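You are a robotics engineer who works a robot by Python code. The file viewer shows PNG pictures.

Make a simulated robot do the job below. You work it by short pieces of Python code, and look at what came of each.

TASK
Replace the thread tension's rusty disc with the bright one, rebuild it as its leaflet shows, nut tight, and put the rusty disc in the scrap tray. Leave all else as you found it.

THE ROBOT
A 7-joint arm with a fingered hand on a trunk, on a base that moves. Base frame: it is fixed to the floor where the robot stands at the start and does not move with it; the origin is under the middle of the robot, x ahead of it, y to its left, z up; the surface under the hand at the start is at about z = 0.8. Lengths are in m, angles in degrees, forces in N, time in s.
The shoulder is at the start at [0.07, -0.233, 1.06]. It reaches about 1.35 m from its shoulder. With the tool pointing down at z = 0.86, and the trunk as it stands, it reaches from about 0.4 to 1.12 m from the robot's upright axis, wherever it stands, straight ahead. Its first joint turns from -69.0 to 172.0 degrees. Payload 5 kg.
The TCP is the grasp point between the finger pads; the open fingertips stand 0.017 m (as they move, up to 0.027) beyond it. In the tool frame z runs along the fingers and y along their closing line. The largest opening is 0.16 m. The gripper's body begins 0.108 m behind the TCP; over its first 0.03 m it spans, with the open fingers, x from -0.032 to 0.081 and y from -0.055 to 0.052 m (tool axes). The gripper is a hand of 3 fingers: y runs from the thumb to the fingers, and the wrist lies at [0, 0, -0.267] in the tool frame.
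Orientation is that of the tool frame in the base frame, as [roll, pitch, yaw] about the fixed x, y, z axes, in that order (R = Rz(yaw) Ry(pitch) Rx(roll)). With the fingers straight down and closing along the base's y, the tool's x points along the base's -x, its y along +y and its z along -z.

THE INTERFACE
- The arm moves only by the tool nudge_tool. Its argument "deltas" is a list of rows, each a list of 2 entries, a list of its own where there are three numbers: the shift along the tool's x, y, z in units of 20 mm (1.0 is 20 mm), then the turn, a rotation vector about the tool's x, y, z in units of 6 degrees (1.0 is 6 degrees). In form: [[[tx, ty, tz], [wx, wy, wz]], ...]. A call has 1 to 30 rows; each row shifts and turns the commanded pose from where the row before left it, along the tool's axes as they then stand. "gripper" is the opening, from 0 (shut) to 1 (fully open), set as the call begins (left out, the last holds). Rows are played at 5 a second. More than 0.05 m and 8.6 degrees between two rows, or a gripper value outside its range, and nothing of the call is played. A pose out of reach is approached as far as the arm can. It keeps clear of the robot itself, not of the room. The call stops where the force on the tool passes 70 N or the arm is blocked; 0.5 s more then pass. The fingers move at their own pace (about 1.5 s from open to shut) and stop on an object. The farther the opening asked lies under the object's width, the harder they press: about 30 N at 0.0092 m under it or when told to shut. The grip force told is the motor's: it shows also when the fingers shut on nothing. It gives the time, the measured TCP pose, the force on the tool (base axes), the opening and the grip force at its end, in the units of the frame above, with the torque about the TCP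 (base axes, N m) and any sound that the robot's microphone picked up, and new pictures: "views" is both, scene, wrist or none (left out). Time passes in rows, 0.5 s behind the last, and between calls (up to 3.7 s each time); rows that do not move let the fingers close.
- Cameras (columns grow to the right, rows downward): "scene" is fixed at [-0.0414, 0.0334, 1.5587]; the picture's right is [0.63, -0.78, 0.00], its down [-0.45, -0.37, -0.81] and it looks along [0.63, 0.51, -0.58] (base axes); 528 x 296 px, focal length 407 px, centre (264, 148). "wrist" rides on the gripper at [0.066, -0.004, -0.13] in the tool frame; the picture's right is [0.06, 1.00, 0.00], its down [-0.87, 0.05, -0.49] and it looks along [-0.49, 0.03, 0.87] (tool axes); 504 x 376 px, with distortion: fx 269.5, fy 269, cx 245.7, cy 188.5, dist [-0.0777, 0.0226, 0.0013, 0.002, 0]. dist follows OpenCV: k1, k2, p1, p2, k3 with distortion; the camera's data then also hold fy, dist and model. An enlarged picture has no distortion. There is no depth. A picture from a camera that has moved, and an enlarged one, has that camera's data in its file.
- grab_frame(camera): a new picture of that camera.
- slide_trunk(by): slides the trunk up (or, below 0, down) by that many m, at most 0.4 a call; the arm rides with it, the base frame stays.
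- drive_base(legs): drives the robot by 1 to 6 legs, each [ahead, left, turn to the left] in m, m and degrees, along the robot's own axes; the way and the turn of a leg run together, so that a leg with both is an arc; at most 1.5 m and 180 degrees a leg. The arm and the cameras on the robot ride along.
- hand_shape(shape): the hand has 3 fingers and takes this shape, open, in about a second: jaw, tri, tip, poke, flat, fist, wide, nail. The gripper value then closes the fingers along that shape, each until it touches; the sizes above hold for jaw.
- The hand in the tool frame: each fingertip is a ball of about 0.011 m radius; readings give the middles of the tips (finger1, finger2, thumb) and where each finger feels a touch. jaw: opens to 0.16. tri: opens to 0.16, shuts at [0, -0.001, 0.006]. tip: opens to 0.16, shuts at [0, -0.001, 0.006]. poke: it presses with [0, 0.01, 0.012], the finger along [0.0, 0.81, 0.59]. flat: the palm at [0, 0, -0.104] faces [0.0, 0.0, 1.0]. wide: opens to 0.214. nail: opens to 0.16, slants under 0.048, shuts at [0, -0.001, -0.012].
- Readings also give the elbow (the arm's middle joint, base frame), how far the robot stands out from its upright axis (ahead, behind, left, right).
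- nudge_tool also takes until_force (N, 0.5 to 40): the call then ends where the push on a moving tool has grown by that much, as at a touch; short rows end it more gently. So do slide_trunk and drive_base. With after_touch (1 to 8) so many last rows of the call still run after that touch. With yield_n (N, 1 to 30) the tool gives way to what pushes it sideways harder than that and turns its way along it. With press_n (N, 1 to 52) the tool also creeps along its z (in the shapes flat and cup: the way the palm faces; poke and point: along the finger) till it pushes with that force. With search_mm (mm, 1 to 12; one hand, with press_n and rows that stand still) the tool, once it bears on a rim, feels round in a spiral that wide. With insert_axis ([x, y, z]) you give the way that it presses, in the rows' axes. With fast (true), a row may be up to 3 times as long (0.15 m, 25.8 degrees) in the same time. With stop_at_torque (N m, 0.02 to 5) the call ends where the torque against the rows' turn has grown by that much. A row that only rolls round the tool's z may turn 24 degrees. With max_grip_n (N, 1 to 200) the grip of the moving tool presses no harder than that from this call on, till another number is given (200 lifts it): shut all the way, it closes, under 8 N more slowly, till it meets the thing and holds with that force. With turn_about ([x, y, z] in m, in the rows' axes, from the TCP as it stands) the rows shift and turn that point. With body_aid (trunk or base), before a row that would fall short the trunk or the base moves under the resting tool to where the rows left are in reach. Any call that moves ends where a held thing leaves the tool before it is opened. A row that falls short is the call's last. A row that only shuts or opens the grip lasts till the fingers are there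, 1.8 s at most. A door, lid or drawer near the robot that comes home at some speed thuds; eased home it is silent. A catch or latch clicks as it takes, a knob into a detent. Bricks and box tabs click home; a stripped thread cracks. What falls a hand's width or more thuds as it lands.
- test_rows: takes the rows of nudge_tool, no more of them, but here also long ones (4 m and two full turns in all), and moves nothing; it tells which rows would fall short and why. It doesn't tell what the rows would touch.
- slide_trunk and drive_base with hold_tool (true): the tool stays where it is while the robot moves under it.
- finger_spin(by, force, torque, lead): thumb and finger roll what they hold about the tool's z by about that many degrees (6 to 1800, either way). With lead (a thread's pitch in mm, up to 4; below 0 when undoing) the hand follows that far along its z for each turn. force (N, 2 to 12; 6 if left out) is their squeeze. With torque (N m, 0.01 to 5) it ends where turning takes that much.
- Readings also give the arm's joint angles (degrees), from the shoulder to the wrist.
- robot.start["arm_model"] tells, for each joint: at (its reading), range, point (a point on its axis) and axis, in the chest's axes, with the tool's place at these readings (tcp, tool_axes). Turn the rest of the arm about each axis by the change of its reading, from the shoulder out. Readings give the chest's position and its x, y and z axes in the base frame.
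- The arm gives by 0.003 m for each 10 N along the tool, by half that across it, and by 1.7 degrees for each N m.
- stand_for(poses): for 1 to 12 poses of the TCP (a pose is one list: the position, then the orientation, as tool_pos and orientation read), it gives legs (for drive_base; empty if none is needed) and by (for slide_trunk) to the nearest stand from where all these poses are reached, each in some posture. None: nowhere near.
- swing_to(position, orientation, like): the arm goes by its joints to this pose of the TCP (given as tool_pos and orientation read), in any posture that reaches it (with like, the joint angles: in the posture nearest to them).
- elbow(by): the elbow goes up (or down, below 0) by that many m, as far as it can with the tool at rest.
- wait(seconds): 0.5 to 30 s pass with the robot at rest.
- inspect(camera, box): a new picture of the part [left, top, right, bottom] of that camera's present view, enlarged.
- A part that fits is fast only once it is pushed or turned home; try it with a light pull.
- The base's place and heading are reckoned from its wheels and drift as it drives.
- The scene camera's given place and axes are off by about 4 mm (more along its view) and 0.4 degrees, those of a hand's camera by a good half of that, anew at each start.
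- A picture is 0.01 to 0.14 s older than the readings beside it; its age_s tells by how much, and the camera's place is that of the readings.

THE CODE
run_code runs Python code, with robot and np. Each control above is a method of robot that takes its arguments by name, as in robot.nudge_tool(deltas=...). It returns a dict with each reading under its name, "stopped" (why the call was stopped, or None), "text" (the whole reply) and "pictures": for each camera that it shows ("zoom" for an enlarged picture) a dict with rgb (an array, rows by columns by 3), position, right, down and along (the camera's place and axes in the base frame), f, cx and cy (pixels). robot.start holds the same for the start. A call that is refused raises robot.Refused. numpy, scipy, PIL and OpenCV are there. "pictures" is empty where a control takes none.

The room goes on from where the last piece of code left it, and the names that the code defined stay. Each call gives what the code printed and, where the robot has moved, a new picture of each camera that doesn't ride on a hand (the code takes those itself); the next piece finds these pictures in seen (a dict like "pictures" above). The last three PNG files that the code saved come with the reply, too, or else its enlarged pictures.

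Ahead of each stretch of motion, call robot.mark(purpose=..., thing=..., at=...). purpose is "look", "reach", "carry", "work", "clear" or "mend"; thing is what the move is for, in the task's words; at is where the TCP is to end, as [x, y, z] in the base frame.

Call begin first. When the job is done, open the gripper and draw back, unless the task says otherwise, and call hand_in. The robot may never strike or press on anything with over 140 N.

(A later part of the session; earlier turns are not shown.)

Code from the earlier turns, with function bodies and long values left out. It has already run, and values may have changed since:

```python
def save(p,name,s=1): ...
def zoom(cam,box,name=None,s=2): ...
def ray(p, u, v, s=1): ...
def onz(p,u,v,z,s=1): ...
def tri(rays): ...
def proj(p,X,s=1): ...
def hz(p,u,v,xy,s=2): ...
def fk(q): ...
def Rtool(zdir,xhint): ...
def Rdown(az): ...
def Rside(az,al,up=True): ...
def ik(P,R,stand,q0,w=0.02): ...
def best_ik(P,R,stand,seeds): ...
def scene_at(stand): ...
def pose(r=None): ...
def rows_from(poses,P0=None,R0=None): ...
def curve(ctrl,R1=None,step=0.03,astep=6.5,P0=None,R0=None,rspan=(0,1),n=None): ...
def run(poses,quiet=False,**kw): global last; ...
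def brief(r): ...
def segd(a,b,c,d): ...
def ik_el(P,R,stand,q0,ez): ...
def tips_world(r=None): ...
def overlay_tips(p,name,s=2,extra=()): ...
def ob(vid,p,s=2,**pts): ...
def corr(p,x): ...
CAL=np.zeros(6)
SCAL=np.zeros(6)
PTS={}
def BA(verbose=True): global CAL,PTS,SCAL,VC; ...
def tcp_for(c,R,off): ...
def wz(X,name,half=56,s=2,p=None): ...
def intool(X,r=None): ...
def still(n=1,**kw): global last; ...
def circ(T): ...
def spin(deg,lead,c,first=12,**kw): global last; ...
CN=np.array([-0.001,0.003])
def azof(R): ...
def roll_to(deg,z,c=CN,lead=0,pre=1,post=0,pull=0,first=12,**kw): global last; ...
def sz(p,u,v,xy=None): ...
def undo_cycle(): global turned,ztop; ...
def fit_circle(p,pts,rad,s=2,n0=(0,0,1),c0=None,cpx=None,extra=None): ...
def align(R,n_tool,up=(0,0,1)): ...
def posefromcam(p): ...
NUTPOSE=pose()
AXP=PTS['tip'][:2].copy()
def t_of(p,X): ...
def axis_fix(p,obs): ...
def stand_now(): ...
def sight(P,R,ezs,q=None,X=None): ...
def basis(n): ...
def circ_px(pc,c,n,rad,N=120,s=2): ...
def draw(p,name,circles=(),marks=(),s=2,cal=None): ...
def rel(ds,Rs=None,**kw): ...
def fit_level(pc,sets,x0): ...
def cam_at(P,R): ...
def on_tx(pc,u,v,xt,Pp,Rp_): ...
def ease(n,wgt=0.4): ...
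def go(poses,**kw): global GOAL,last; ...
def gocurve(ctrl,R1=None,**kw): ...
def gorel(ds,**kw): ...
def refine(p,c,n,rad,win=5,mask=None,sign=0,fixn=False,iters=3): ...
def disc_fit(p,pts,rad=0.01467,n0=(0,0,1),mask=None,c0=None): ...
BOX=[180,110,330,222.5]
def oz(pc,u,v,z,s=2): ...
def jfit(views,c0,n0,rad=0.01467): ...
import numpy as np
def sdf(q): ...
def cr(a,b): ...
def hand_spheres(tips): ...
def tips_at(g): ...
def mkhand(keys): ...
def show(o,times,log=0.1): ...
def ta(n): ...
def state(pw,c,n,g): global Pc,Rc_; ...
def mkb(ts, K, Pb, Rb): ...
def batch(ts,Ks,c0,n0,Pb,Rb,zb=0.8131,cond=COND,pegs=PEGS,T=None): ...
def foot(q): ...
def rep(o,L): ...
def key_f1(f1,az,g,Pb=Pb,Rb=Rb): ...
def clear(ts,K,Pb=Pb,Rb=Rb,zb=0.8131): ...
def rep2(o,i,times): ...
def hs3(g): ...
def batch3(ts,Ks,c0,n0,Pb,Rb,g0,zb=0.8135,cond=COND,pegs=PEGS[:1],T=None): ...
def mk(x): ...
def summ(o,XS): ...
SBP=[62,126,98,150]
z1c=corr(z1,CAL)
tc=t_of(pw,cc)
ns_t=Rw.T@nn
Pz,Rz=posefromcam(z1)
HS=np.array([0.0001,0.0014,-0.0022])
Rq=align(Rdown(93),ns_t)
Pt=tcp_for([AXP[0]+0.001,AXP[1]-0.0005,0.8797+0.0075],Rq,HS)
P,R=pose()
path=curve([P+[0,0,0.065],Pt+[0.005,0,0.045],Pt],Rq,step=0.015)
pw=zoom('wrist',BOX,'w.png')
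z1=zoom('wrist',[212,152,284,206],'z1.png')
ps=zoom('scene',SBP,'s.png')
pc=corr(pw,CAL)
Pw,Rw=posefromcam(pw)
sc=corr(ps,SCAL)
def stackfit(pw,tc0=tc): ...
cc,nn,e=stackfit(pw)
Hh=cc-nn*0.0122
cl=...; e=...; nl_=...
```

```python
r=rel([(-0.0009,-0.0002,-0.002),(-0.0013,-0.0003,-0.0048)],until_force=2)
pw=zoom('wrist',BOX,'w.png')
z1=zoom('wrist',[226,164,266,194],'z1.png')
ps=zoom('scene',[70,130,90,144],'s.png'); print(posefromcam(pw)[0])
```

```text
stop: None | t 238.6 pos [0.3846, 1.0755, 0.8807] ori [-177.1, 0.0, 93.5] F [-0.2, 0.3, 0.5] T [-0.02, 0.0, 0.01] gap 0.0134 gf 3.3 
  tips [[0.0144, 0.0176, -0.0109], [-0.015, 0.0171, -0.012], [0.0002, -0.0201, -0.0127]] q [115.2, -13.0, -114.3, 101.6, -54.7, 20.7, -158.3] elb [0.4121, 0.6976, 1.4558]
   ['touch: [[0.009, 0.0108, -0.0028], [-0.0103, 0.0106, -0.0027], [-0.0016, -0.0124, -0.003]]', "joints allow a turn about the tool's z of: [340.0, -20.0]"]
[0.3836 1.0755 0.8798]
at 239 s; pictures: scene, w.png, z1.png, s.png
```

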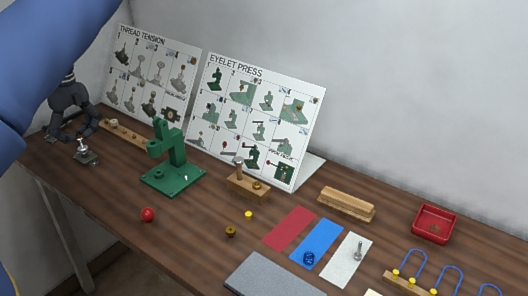

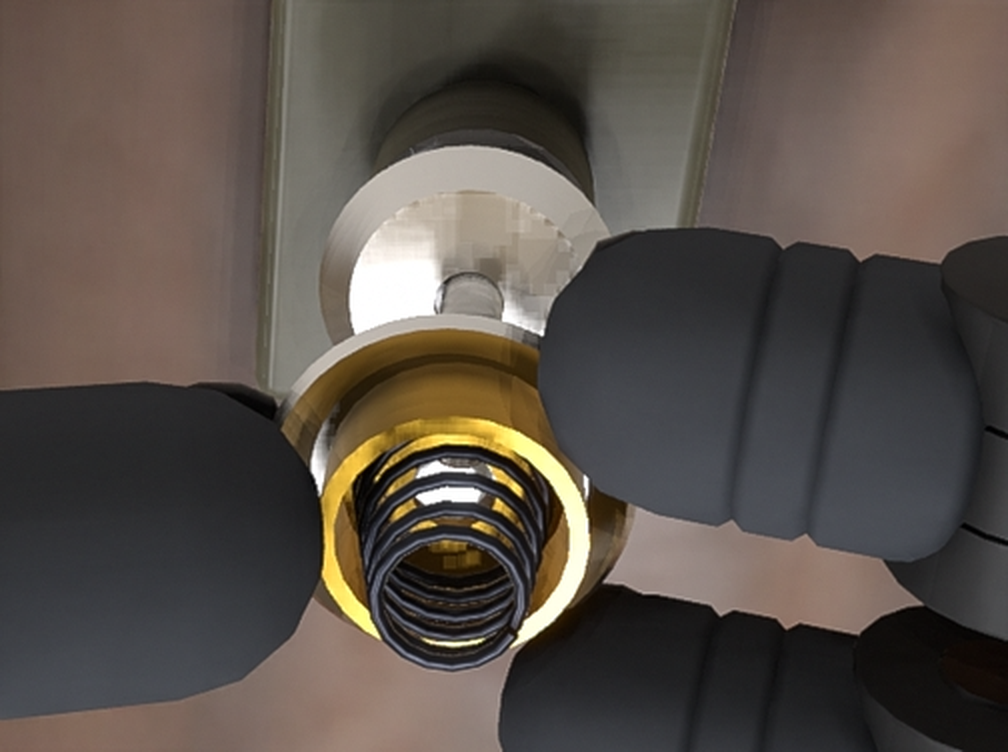

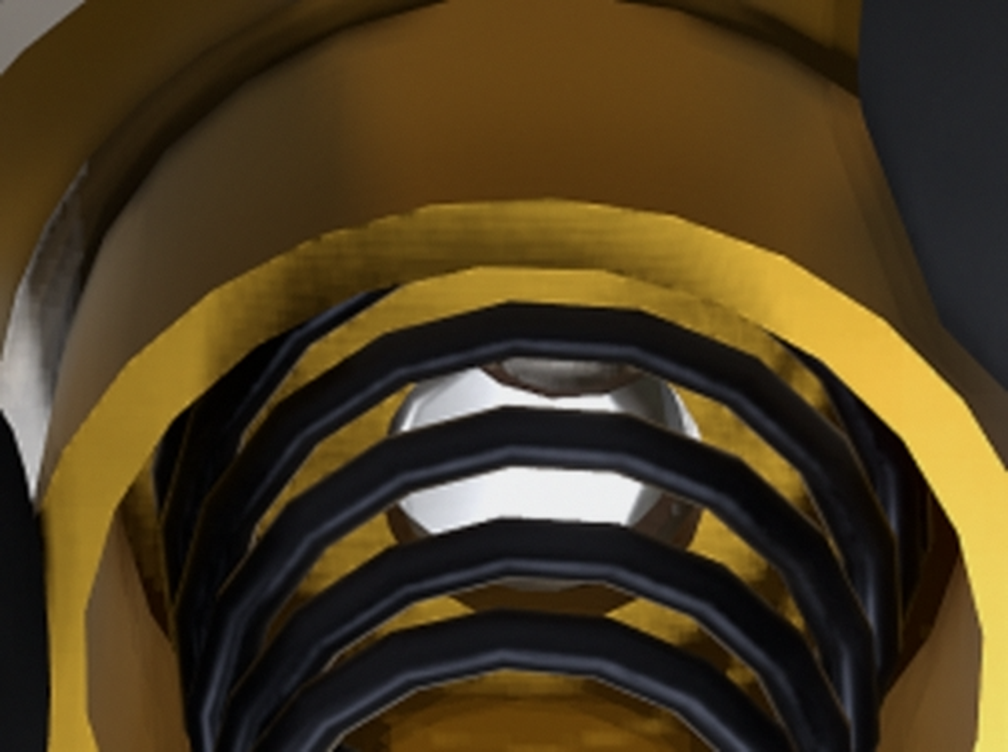

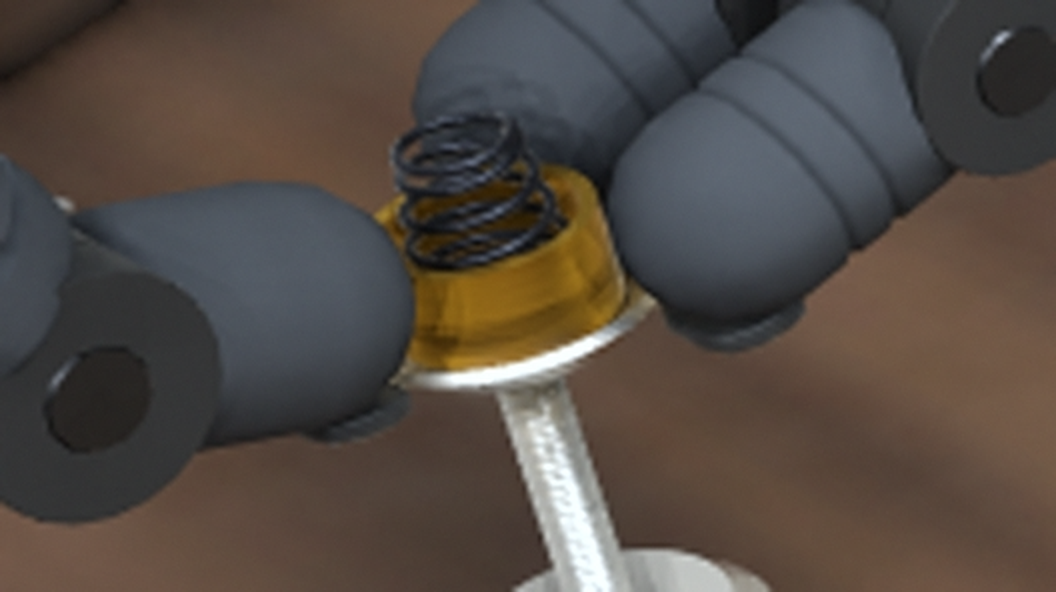

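```python
pc=corr(pw,CAL); Pw,Rw=posefromcam(pw); z1c=corr(z1,CAL); sc_old=sc; sc=corr(ps,SCAL)
cc,nn,e=stackfit(pw); Hh=cc-nn*0.0122
Ts=oz(sc_old,522,319,0.8797); print('tip in scene frame',Ts)
# tip centre ray in the wrist picture
o,d=ray(z1c,562,389,2); ot=o-0*d
rimpts=[(400,384),(450,389),(520,383),(580,360),(630,326),(655,300)]
cuppts=[(373,215),(555,165),(588,178),(603,208)]
th=np.linspace(0,2*np.pi,720); u=np.cross(nn,[1,0,0]);u/=np.linalg.norm(u);v=np.cross(nn,u); ring=np.cos(th)[:,None]*u+np.sin(th)[:,None]*v
def cd_(p,pts,C):
    out=[]
    for q in pts:
        oo,dd=ray(p,q[0],q[1],2); V=C-oo; out.append(np.linalg.norm(V-(V@dd)[:,None]*dd,axis=1).min())
    return np.array(out)
for dz in (1,2,3,4,5,6):
    E=o+d*(Hh[2]-dz*1e-3-o[2])/d[2]; T=E+np.array([-0.06,1,0])*0.0021
    Hs=Ts+(Hh-T)
    res=np.r_[cd_(sc,rimpts,Hs+nn*0.0029+ring*0.01467),cd_(sc,cuppts,Hs+nn*0.0122+ring*0.01016)]
    b=proj(pc,[T[0],T[1],T[2]-0.0313],2)
    print(dz,'tip-hole',np.round((T-Hh)*1e3,2),'scene rms mm',round(np.sqrt((res**2).mean())*1e3,2),'base px',np.round(b),'disc top px',np.round(proj(pc,[T[0],T[1]+0.01467,T[2]-0.034],2)))
```

```text
tip in scene frame [0.3852 1.0754 0.8797]
1 tip-hole [ 0.25  1.74 -1.  ] scene rms mm 2.41 base px [476. 296.] disc top px [499. 138.]
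2 tip-hole [ 0.28  1.22 -2.  ] scene rms mm 1.52 base px [476. 297.] disc top px [498. 141.]
3 tip-hole [ 0.3  0.7 -3. ] scene rms mm 0.68 base px [476. 299.] disc top px [498. 143.]
4 tip-hole [ 0.33  0.18 -4.  ] scene rms mm 0.59 base px [476. 300.] disc top px [498. 145.]
5 tip-hole [ 0.35 -0.34 -5.  ] scene rms mm 1.43 base px [475. 301.] disc top px [498. 147.]
6 tip-hole [ 0.38 -0.86 -6.  ] scene rms mm 2.32 base px [475. 302.] disc top px [497. 149.]
at 239 s; pictures: none, as the robot has not moved
```

```python
r=rel([(0.0003,0.0004,-0.002),(0.0003,0.0004,-0.004),(0.0003,0.0004,-0.006),(0.0003,0.0004,-0.009),(0.0003,0.0004,-0.012)],until_force=2)
pw=zoom('wrist',BOX,'w.png')
z1=zoom('wrist',[226,164,266,194],'z1.png')
ps=zoom('scene',[66,131,96,151],'s.png'); print(posefromcam(pw)[0])
```

```text
stop: stopped in row 4: the force on the tool changed by as much as was asked; the commanded pose now lies on the row's line, as far along as the tool got | t 239.8 pos [0.3851, 1.0755, 0.8758] ori [-177.1, 0.0, 93.5] F [-0.1, 2.2, -1.4] T [0.02, 0.01, -0.01] gap 0.0134 gf 3.2 
  tips [[0.0144, 0.0176, -0.0109], [-0.015, 0.0171, -0.012], [0.0002, -0.0201, -0.0127]] q [114.9, -13.1, -114.5, 101.5, -54.6, 20.4, -158.3] elb [0.4155, 0.6973, 1.4514]
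   ['touch: [[0.009, 0.011, -0.0029], [-0.0104, 0.0105, -0.0027], [-0.0018, -0.0113, -0.0033]]', "joints allow a turn about the tool's z of: [340.0, -20.0]", "stopped in row 4: the force on the tool changed by as much as was asked; the commanded pose now lies on the row's line, as far along as the tool got"]
[0.384  1.0762 0.8757]
at 240 s; pictures: scene, w.png, z1.png, s.png
```

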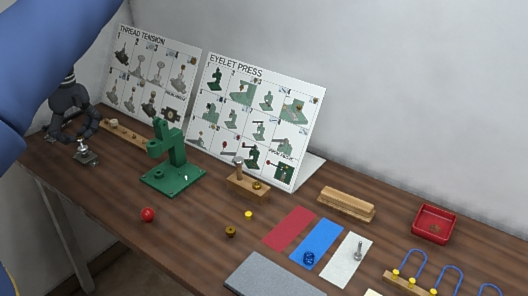

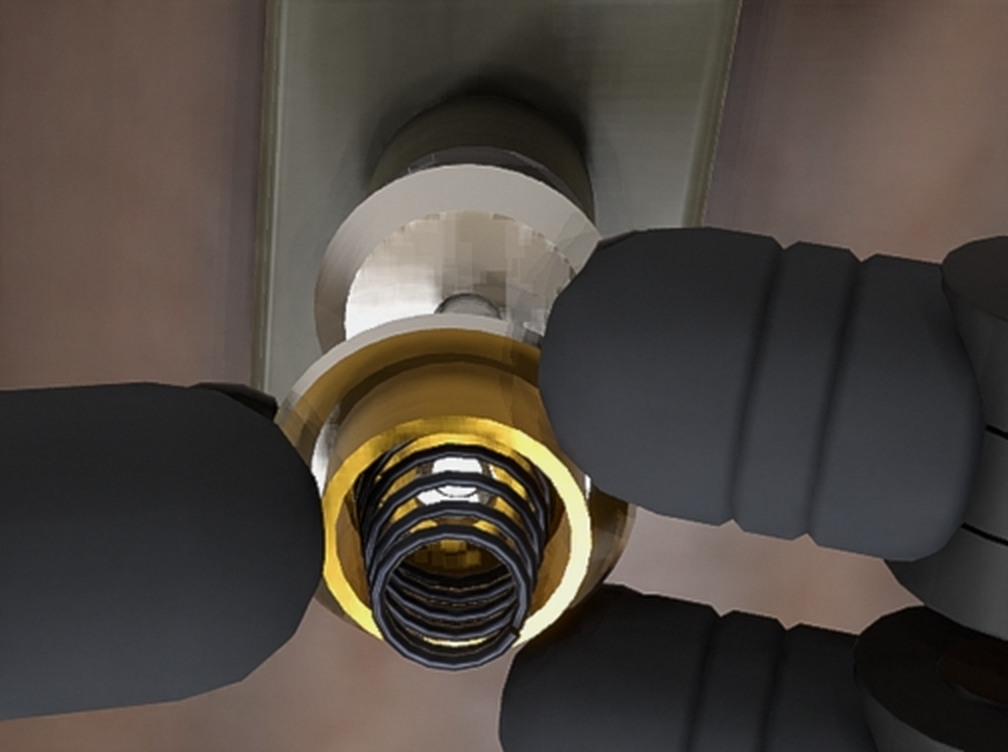

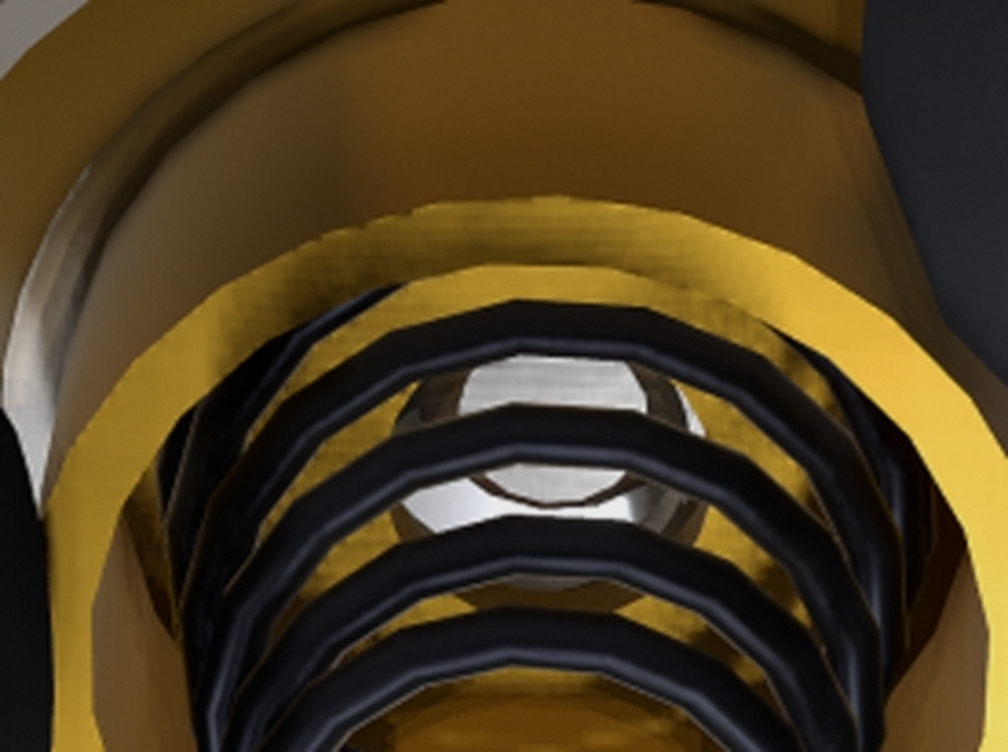

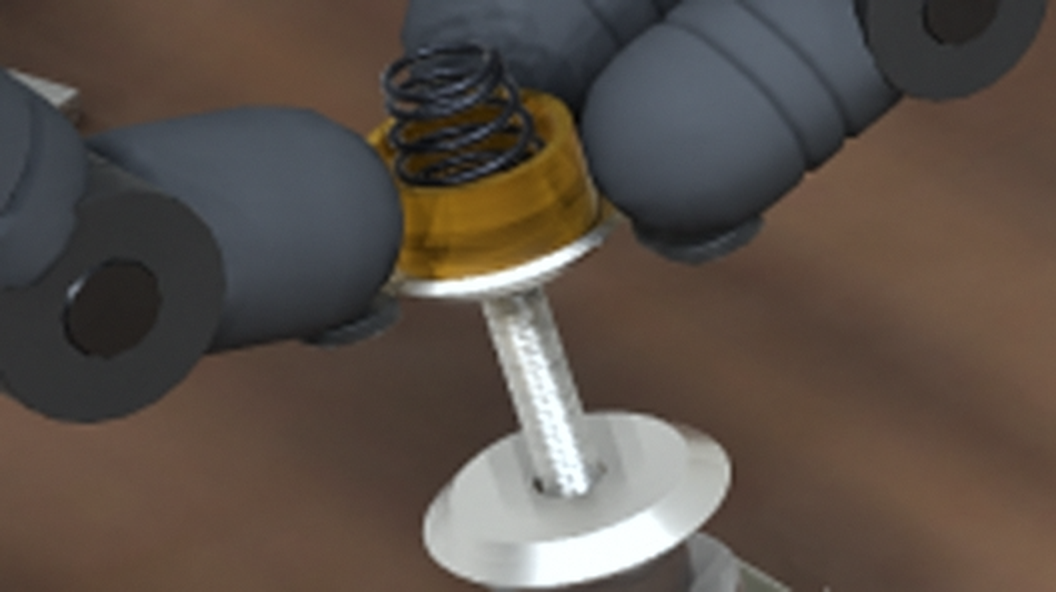

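```python
r=rel([(0.0001,0.0009,-0.0005),(0.0001,0.001,-0.003),(0.0001,0.001,-0.006),(0.0002,0.001,-0.010)],until_force=2.6)
pw=zoom('wrist',BOX,'w.png')
z1=zoom('wrist',[226,168,266,198],'z1.png')
ps=zoom('scene',[66,131,96,151],'s.png'); print(posefromcam(pw)[0])
```

```text
stop: None | t 241.0 pos [0.3846, 1.0762, 0.867] ori [-177.1, 0.0, 93.5] F [-0.8, -1.1, 0.6] T [0.0, -0.03, 0.02] gap 0.0134 gf 3.0 
  tips [[0.0144, 0.0176, -0.0109], [-0.015, 0.0171, -0.012], [0.0002, -0.0201, -0.0127]] q [114.2, -13.5, -115.0, 101.1, -54.4, 19.9, -158.5] elb [0.4164, 0.6974, 1.4442]
   ['touch: [[0.009, 0.0107, -0.0023], [-0.0098, 0.0101, -0.0034], [-0.0019, -0.0114, -0.0038]]', "joints allow a turn about the tool's z of: [340.0, -20.0]"]
[0.3849 1.0764 0.8665]
at 241 s; pictures: scene, w.png, z1.png, s.png
```

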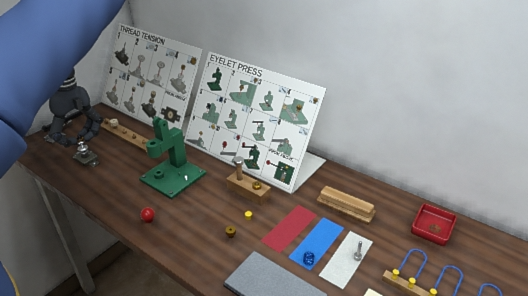

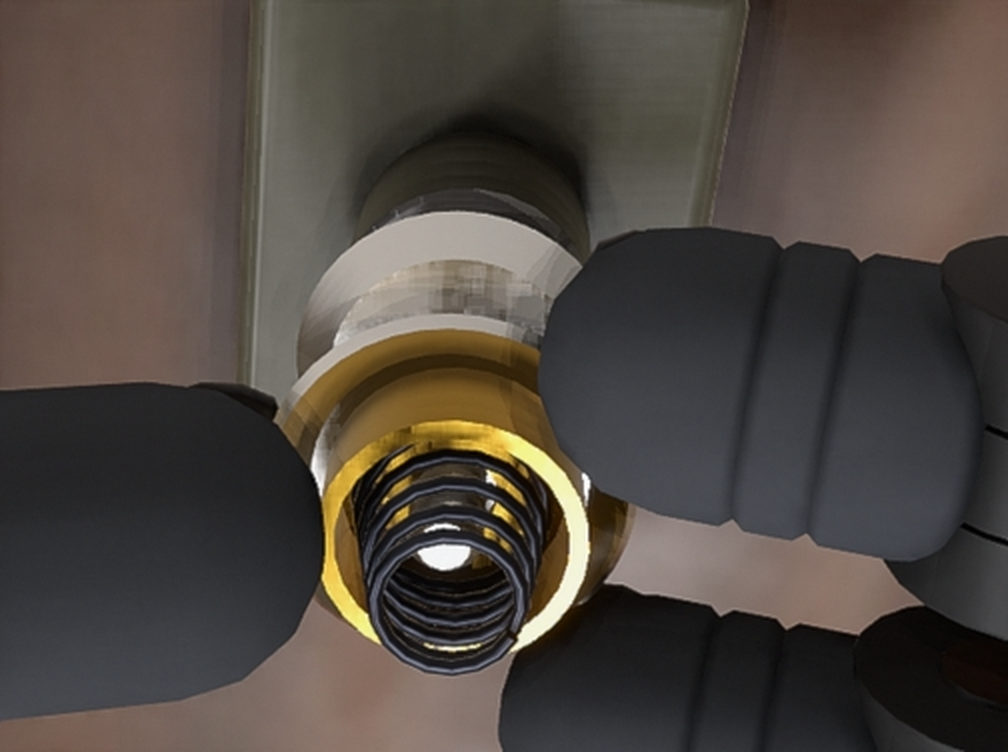

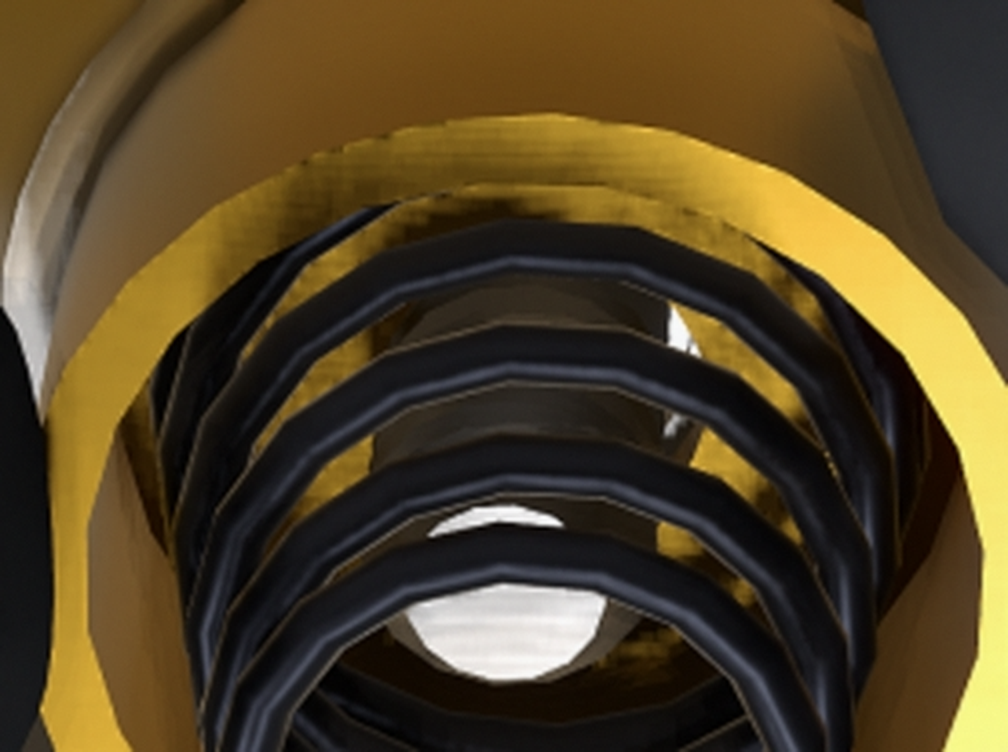

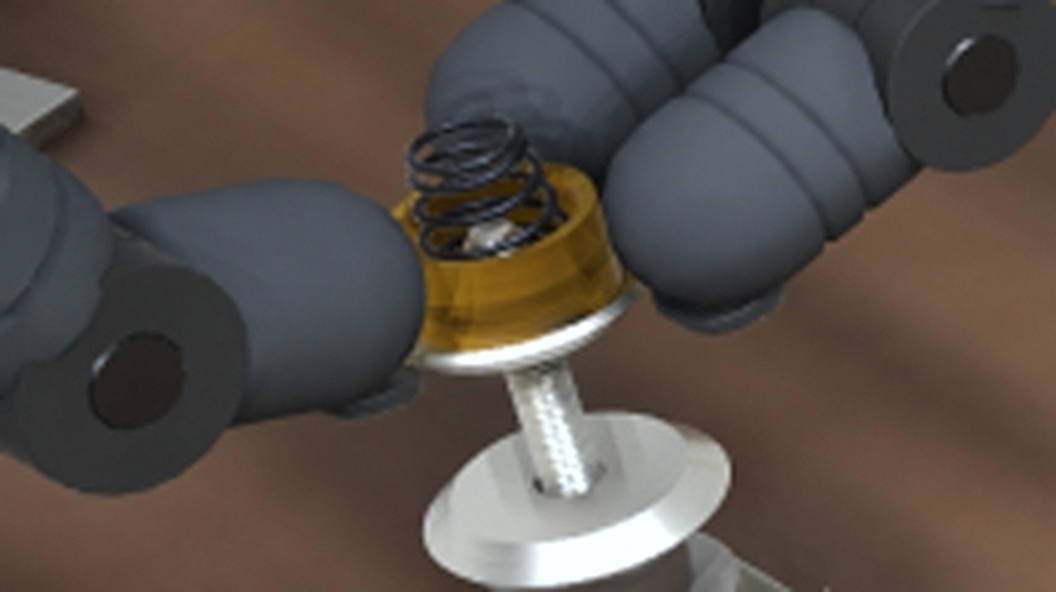

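```python
r=rel([(-0.0003,-0.0002,-z) for z in (0.004,0.009,0.013,0.016,0.018,0.0195,0.021)],until_force=2.6)
pw=zoom('wrist',BOX,'w.png')
ps=zoom('scene',[66,135,96,155],'s.png'); print(posefromcam(pw)[0])
```

```text
stop: None | t 242.6 pos [0.3847, 1.076, 0.8465] ori [-177.1, 0.0, 93.5] F [0.1, -1.5, 2.4] T [0.01, 0.0, -0.01] gap 0.0134 gf 2.8 
  tips [[0.0144, 0.0174, -0.0118], [-0.015, 0.0171, -0.012], [0.0002, -0.0201, -0.0127]] q [112.8, -14.0, -116.2, 100.7, -53.8, 18.5, -158.6] elb [0.4215, 0.7061, 1.43]
   ['touch: [[0.009, 0.0121, -0.0047], [-0.0094, 0.0097, -0.0036], [-0.0016, -0.0121, -0.0032]]', "joints allow a turn about the tool's z of: [340.0, -20.0]"]
[0.3855 1.0766 0.8464]
at 243 s; pictures: scene, w.png, s.png
```

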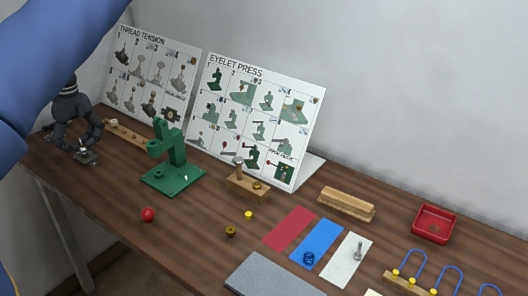

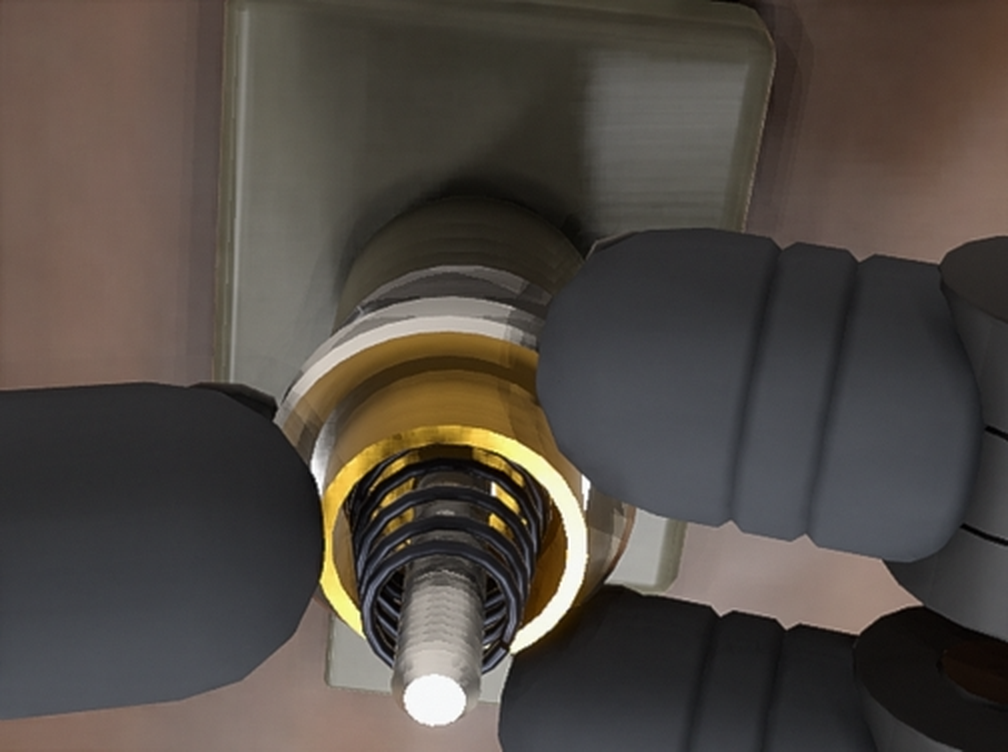

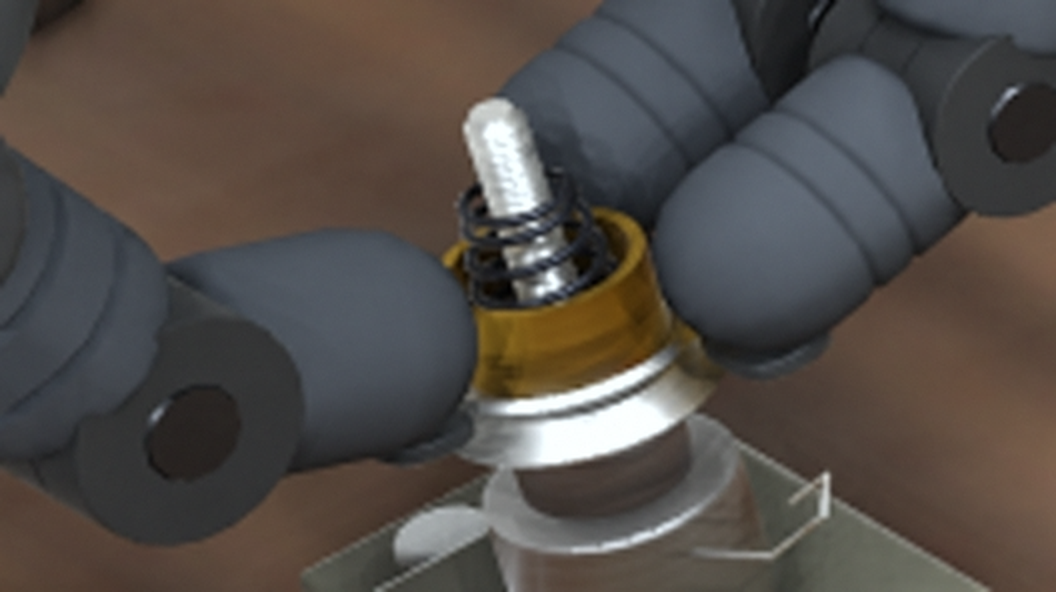

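```python
P,R=pose()
robot.mark(purpose='clear',thing='upper disc, cup and spring',at=[0.43,1.095,0.915])
path=[(P+[0,-0.0003,0.0003],R),(P+[0,-0.0003,0.002],R),(P+[0,0,0.012],R),(P+[0,0,0.028],R)]
path+=curve([P+[0,0,0.062],[0.43,1.095,0.915]],Rdown(86),P0=path[-1][0],R0=R,n=4)
r=run(path,gripper=0.18)
ps=zoom('scene',[66,135,96,155],'s0.png')
pw=wz([AXP[0],AXP[1],0.86],'w0.png',half=50)
pn=wz([0.54,1.141,0.838],'w1.png',half=50)
print(NUTPOSE)
```

```text
stop: None | t 245.5 pos [0.4295, 1.0947, 0.9151] ori [180.0, 0.2, 85.6] F [1.2, 1.2, 0.0] T [-0.01, 0.01, -0.01] gap 0.0265 gf 0.1 
  tips [[0.0149, 0.025, -0.0121], [-0.0149, 0.0246, -0.0123], [0.0001, -0.0268, -0.0133]] q [116.9, -13.8, -113.4, 96.2, -57.4, 22.6, -154.6] elb [0.4034, 0.7036, 1.4697]
   ["joints allow a turn about the tool's z of: [330.0, -20.0]"]
(array([0.5361, 1.1463, 0.8426]), array([[ 0.3081,  0.9512, -0.0165],
       [ 0.9484, -0.3085, -0.0735],
       [-0.075 ,  0.007 , -0.9972]]))
at 245 s; pictures: scene, s0.png, w0.png, w1.png
```

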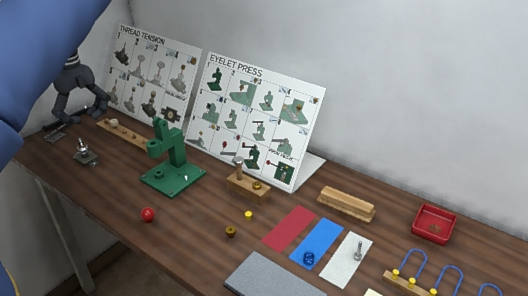

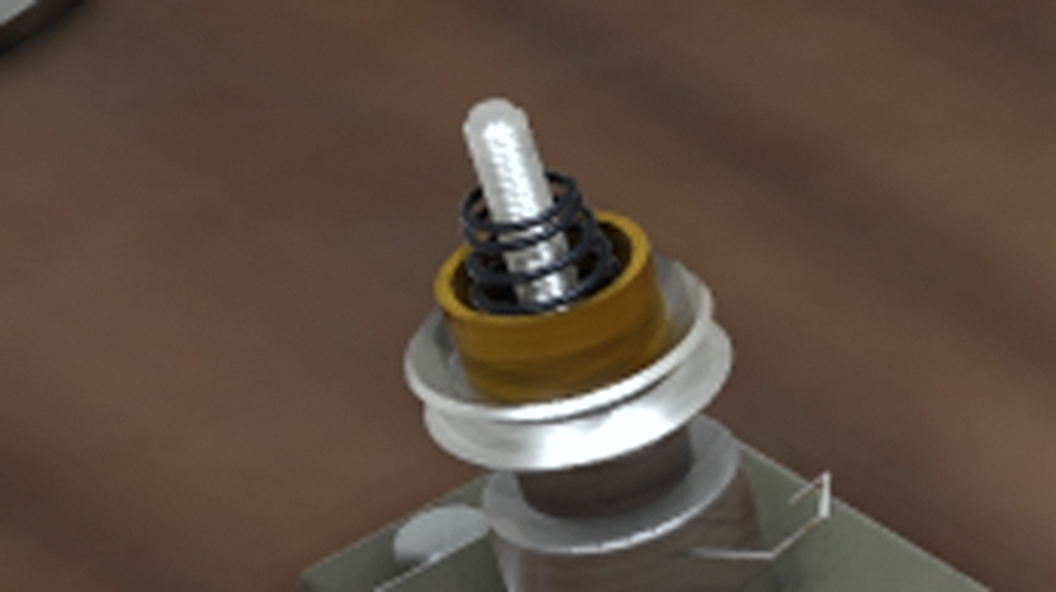

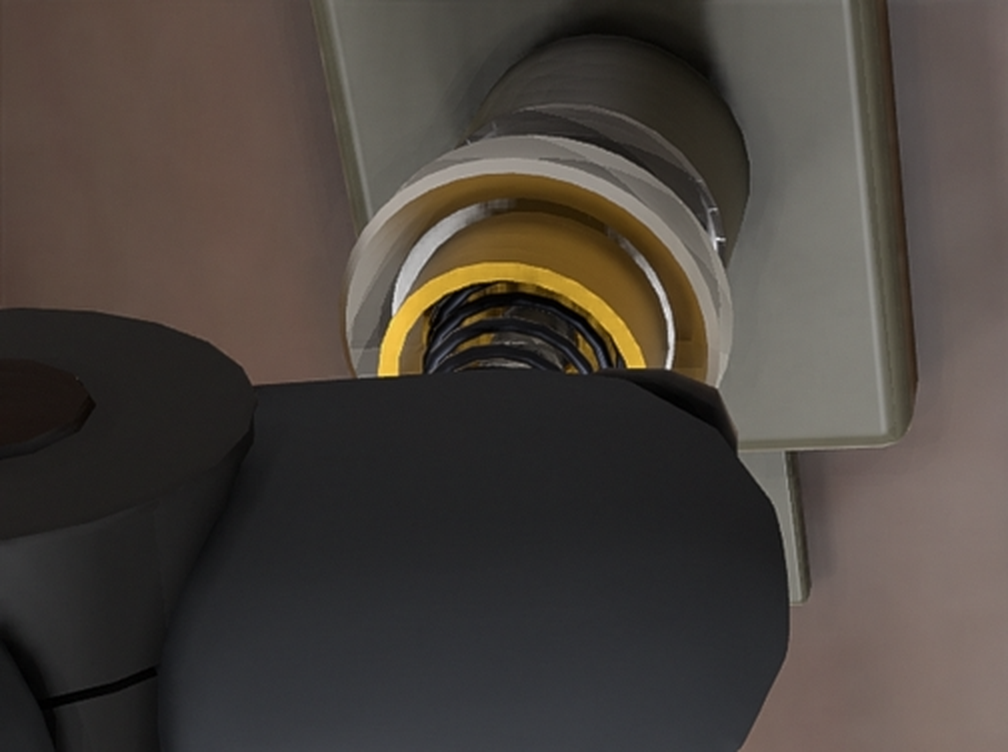

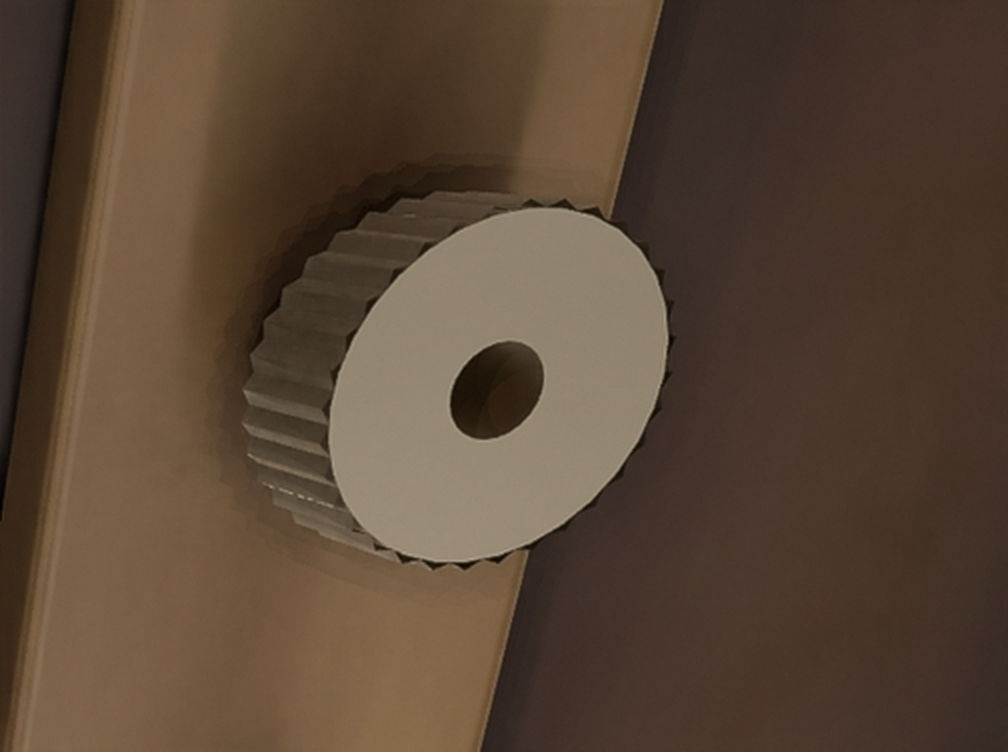

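```python
a=zoom('scene',[100,18,206,134],'l0.png')
b=zoom('scene',[108,40,200,92],'l1.png')
c_=zoom('scene',[100,72,196,128],'l2.png')
```

```text
at 245 s; pictures: l0.png, l1.png, l2.png
```

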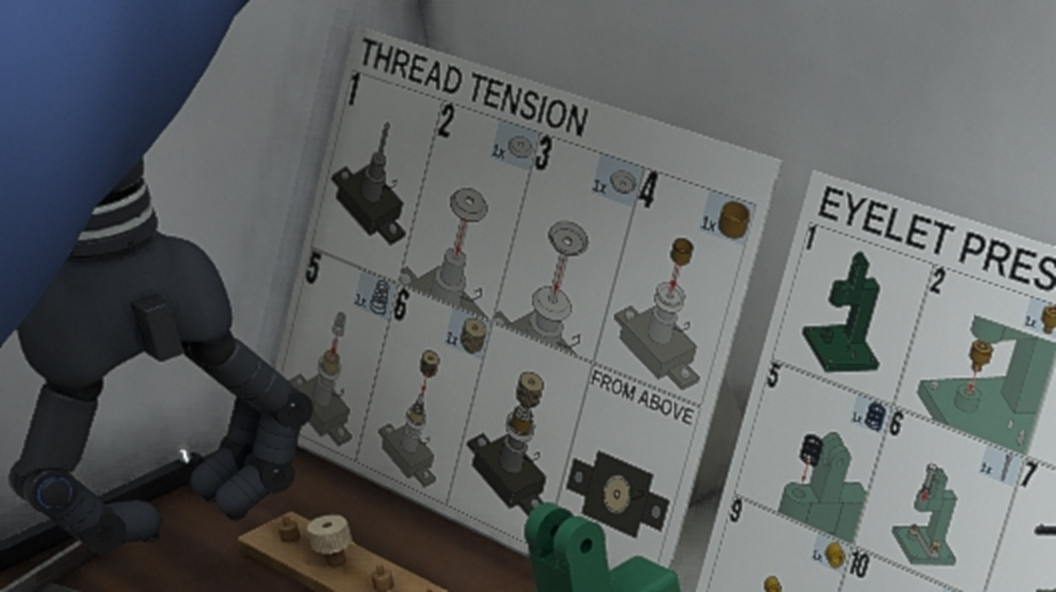

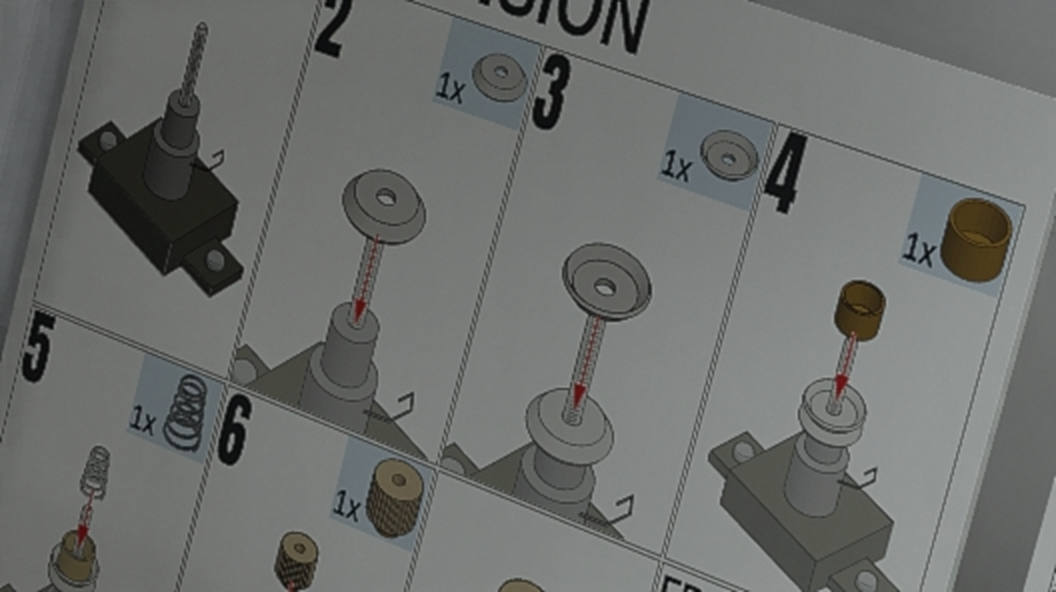

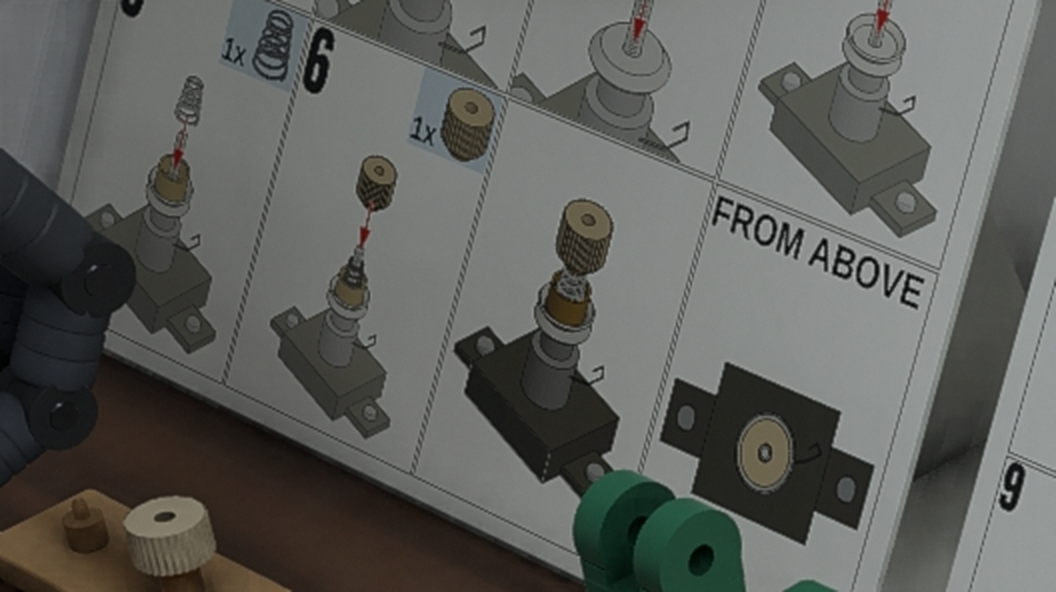

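```python
pnc=corr(pn,CAL); cs=corr(c_,SCAL)
o1,d1=ray(pnc,497,390,2); o2_,d2=ray(cs,168,517,2)
t=np.linalg.lstsq(np.c_[d1,-d2],o2_-o1,rcond=None)[0]; NT=(o1+d1*t[0]+o2_+d2*t[1])/2; print(o1+d1*t[0],o2_+d2*t[1])
c,n,e=fit_circle(pnc,[(550,208),(480,221),(400,275),(345,355),(330,430),(350,510),(440,561),(520,547),(610,480),(660,390),(667,320),(630,240)],0.0122,c0=NT); print(c,n,e)
Rn=Rdown(80); Pn=tcp_for([NT[0],NT[1],NT[2]+0.014],Rn,[CN[0],CN[1],0])
robot.mark(purpose='reach',thing='nut',at=[float(Pn[0]),float(Pn[1]),float(NT[2])])
r=robot.hand_shape(shape='tip'); last=r; brief(r)
P,R=pose()
path=curve([P+[0.04,0.02,0.01],Pn+[0,0,0.06],Pn],Rn,step=0.017); print([np.round(p[0],3) for p in path])
r=run(path,gripper=0.215,max_grip_n=15)
pw=zoom('wrist',[170,90,340,217.5],'w.png')
SN=[98,112,134,136]
ps=zoom('scene',SN,'s.png'); print(posefromcam(pw)[0])
```

```text
[0.539  1.1409 0.8402] [0.5399 1.1408 0.8407]
[0.5398 1.1407 0.8389] [-0.0065  0.0083  0.9999] 0.2832777617426438
stop: None | t 246.4 pos [0.4285, 1.0953, 0.9138] ori [179.9, 0.2, 85.6] F [0.2, 0.3, -0.1] T [0.0, 0.01, 0.01] gap 0.1526 gf 0.1 
  tips [[0.0144, 0.0848, 0.0073], [-0.0154, 0.0864, 0.007], [0.0003, -0.0905, 0.0058]] q [116.9, -13.9, -113.4, 96.2, -57.4, 22.5, -154.6] elb [0.4034, 0.7036, 1.4697]
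[array([0.439, 1.1  , 0.916]), array([0.453, 1.107, 0.917]), array([0.47 , 1.114, 0.917]), array([0.488, 1.122, 0.914]), array([0.506, 1.13 , 0.907]), array([0.521, 1.136, 0.895]), array([0.531, 1.14 , 0.881]), array([0.536, 1.142, 0.866]), array([0.537, 1.142, 0.854])]
stop: None | t 249.5 pos [0.5381, 1.1438, 0.8555] ori [-180.0, -0.1, 80.1] F [-0.5, -0.3, -0.3] T [0.0, 0.01, 0.0] gap 0.0349 gf 0.1 
  tips [[0.015, 0.0281, 0.0072], [-0.0155, 0.0281, 0.0065], [-0.0005, -0.0297, 0.0055]] q [110.6, -20.6, -121.1, 75.8, -56.4, 27.3, -160.7] elb [0.4066, 0.7622, 1.4]
   ["joints allow a turn about the tool's z of: [340.0, -10.0]"]
[0.5375 1.1435 0.8551]
at 249 s; pictures: scene, w.png, s.png
```

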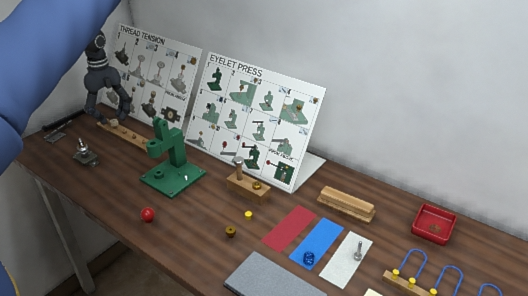

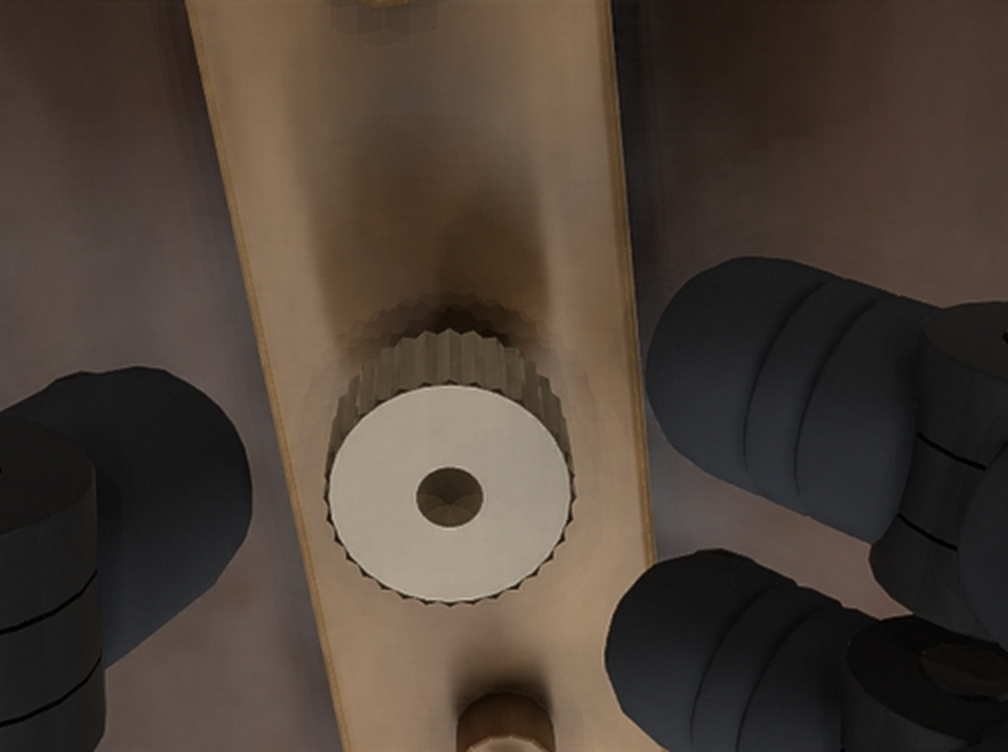

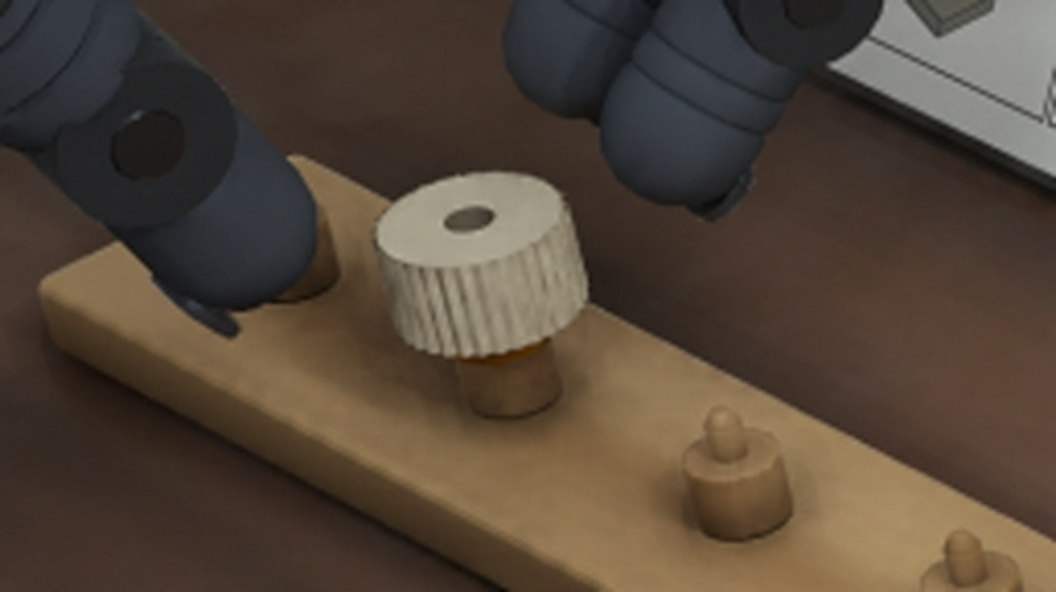

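```python
pc=corr(pw,CAL); Pw,Rw=posefromcam(pw)
c,n,e=fit_circle(pc,[(450,385),(395,397),(350,432),(329,490),(345,550),(395,589),(450,601),(510,587),(555,546),(571,490),(550,432),(505,397)],0.0122,c0=NT); c,n,e,k=refine(pw,c,n,0.0122,win=3); tn=t_of(pw,c); print(c,n,e,tn)
o1,d1=ray(pc,450,496,2); o2_,d2=ray(corr(ps,SCAL),469,219,2)
t=np.linalg.lstsq(np.c_[d1,-d2],o2_-o1,rcond=None)[0]; print(t_of(pw,o1+d1*t[0]),t_of(pw,o2_+d2*t[1]))
```

```text
[0.5376 1.1394 0.8413] [ 0.0041 -0.0006  1.    ] 0.34655956181232456 [-0.0041  0.0009  0.0138]
[-0.0037  0.0009  0.0132] [-0.0037  0.0014  0.0131]
at 249 s; pictures: none, as the robot has not moved
```

```python
P,R=pose(); d=R@np.array([-0.0036,-0.0015,0]); d[2]=0
r=rel([d*0.6+[0,0,-0.003],d+[0,0,-0.009],d+[0,0,-0.0143]],until_force=3)
pw=zoom('wrist',[170,90,340,217.5],'w.png')
ps=zoom('scene',SN,'s.png')
def nutfit(pw,t0,n0=(0,0,-1),win=12,mask=None):
    Pw,Rw=posefromcam(pw); c,n,e,k=refine(pw,Pw+Rw@np.array(t0),Rw@np.array(n0,float),0.0122,win=win,iters=5,mask=mask); print('nut',np.round(c,4),np.round(n,3),round(e,2),k,'tool',t_of(pw,c),Rw.T@n); return c,n
c,n=nutfit(pw,(-0.0003,0.0027,-0.001))
draw(pw,'w.png',circles=[(c,n,0.0122)])
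```

```text
stop: None | t 250.7 pos [0.5352, 1.1389, 0.8419] ori [-180.0, 0.0, 80.0] F [0.2, 0.6, 0.9] T [0.01, 0.02, 0.01] gap 0.0349 gf 0.1 
  tips [[0.015, 0.0281, 0.0072], [-0.0144, 0.0279, 0.0069], [-0.0005, -0.0297, 0.0055]] q [109.7, -20.3, -121.6, 76.5, -55.8, 26.2, -160.4] elb [0.4113, 0.7655, 1.3946]
   ["joints allow a turn about the tool's z of: [340.0, -20.0]"]
nut [0.5381 1.1388 0.84  ] [0.004 0.002 1.   ] 0.33 80 tool [ 0.0015  0.0022 -0.0004] [ 0.0022  0.0048 -1.    ]
at 251 s; pictures: scene, s.png, w.png
```

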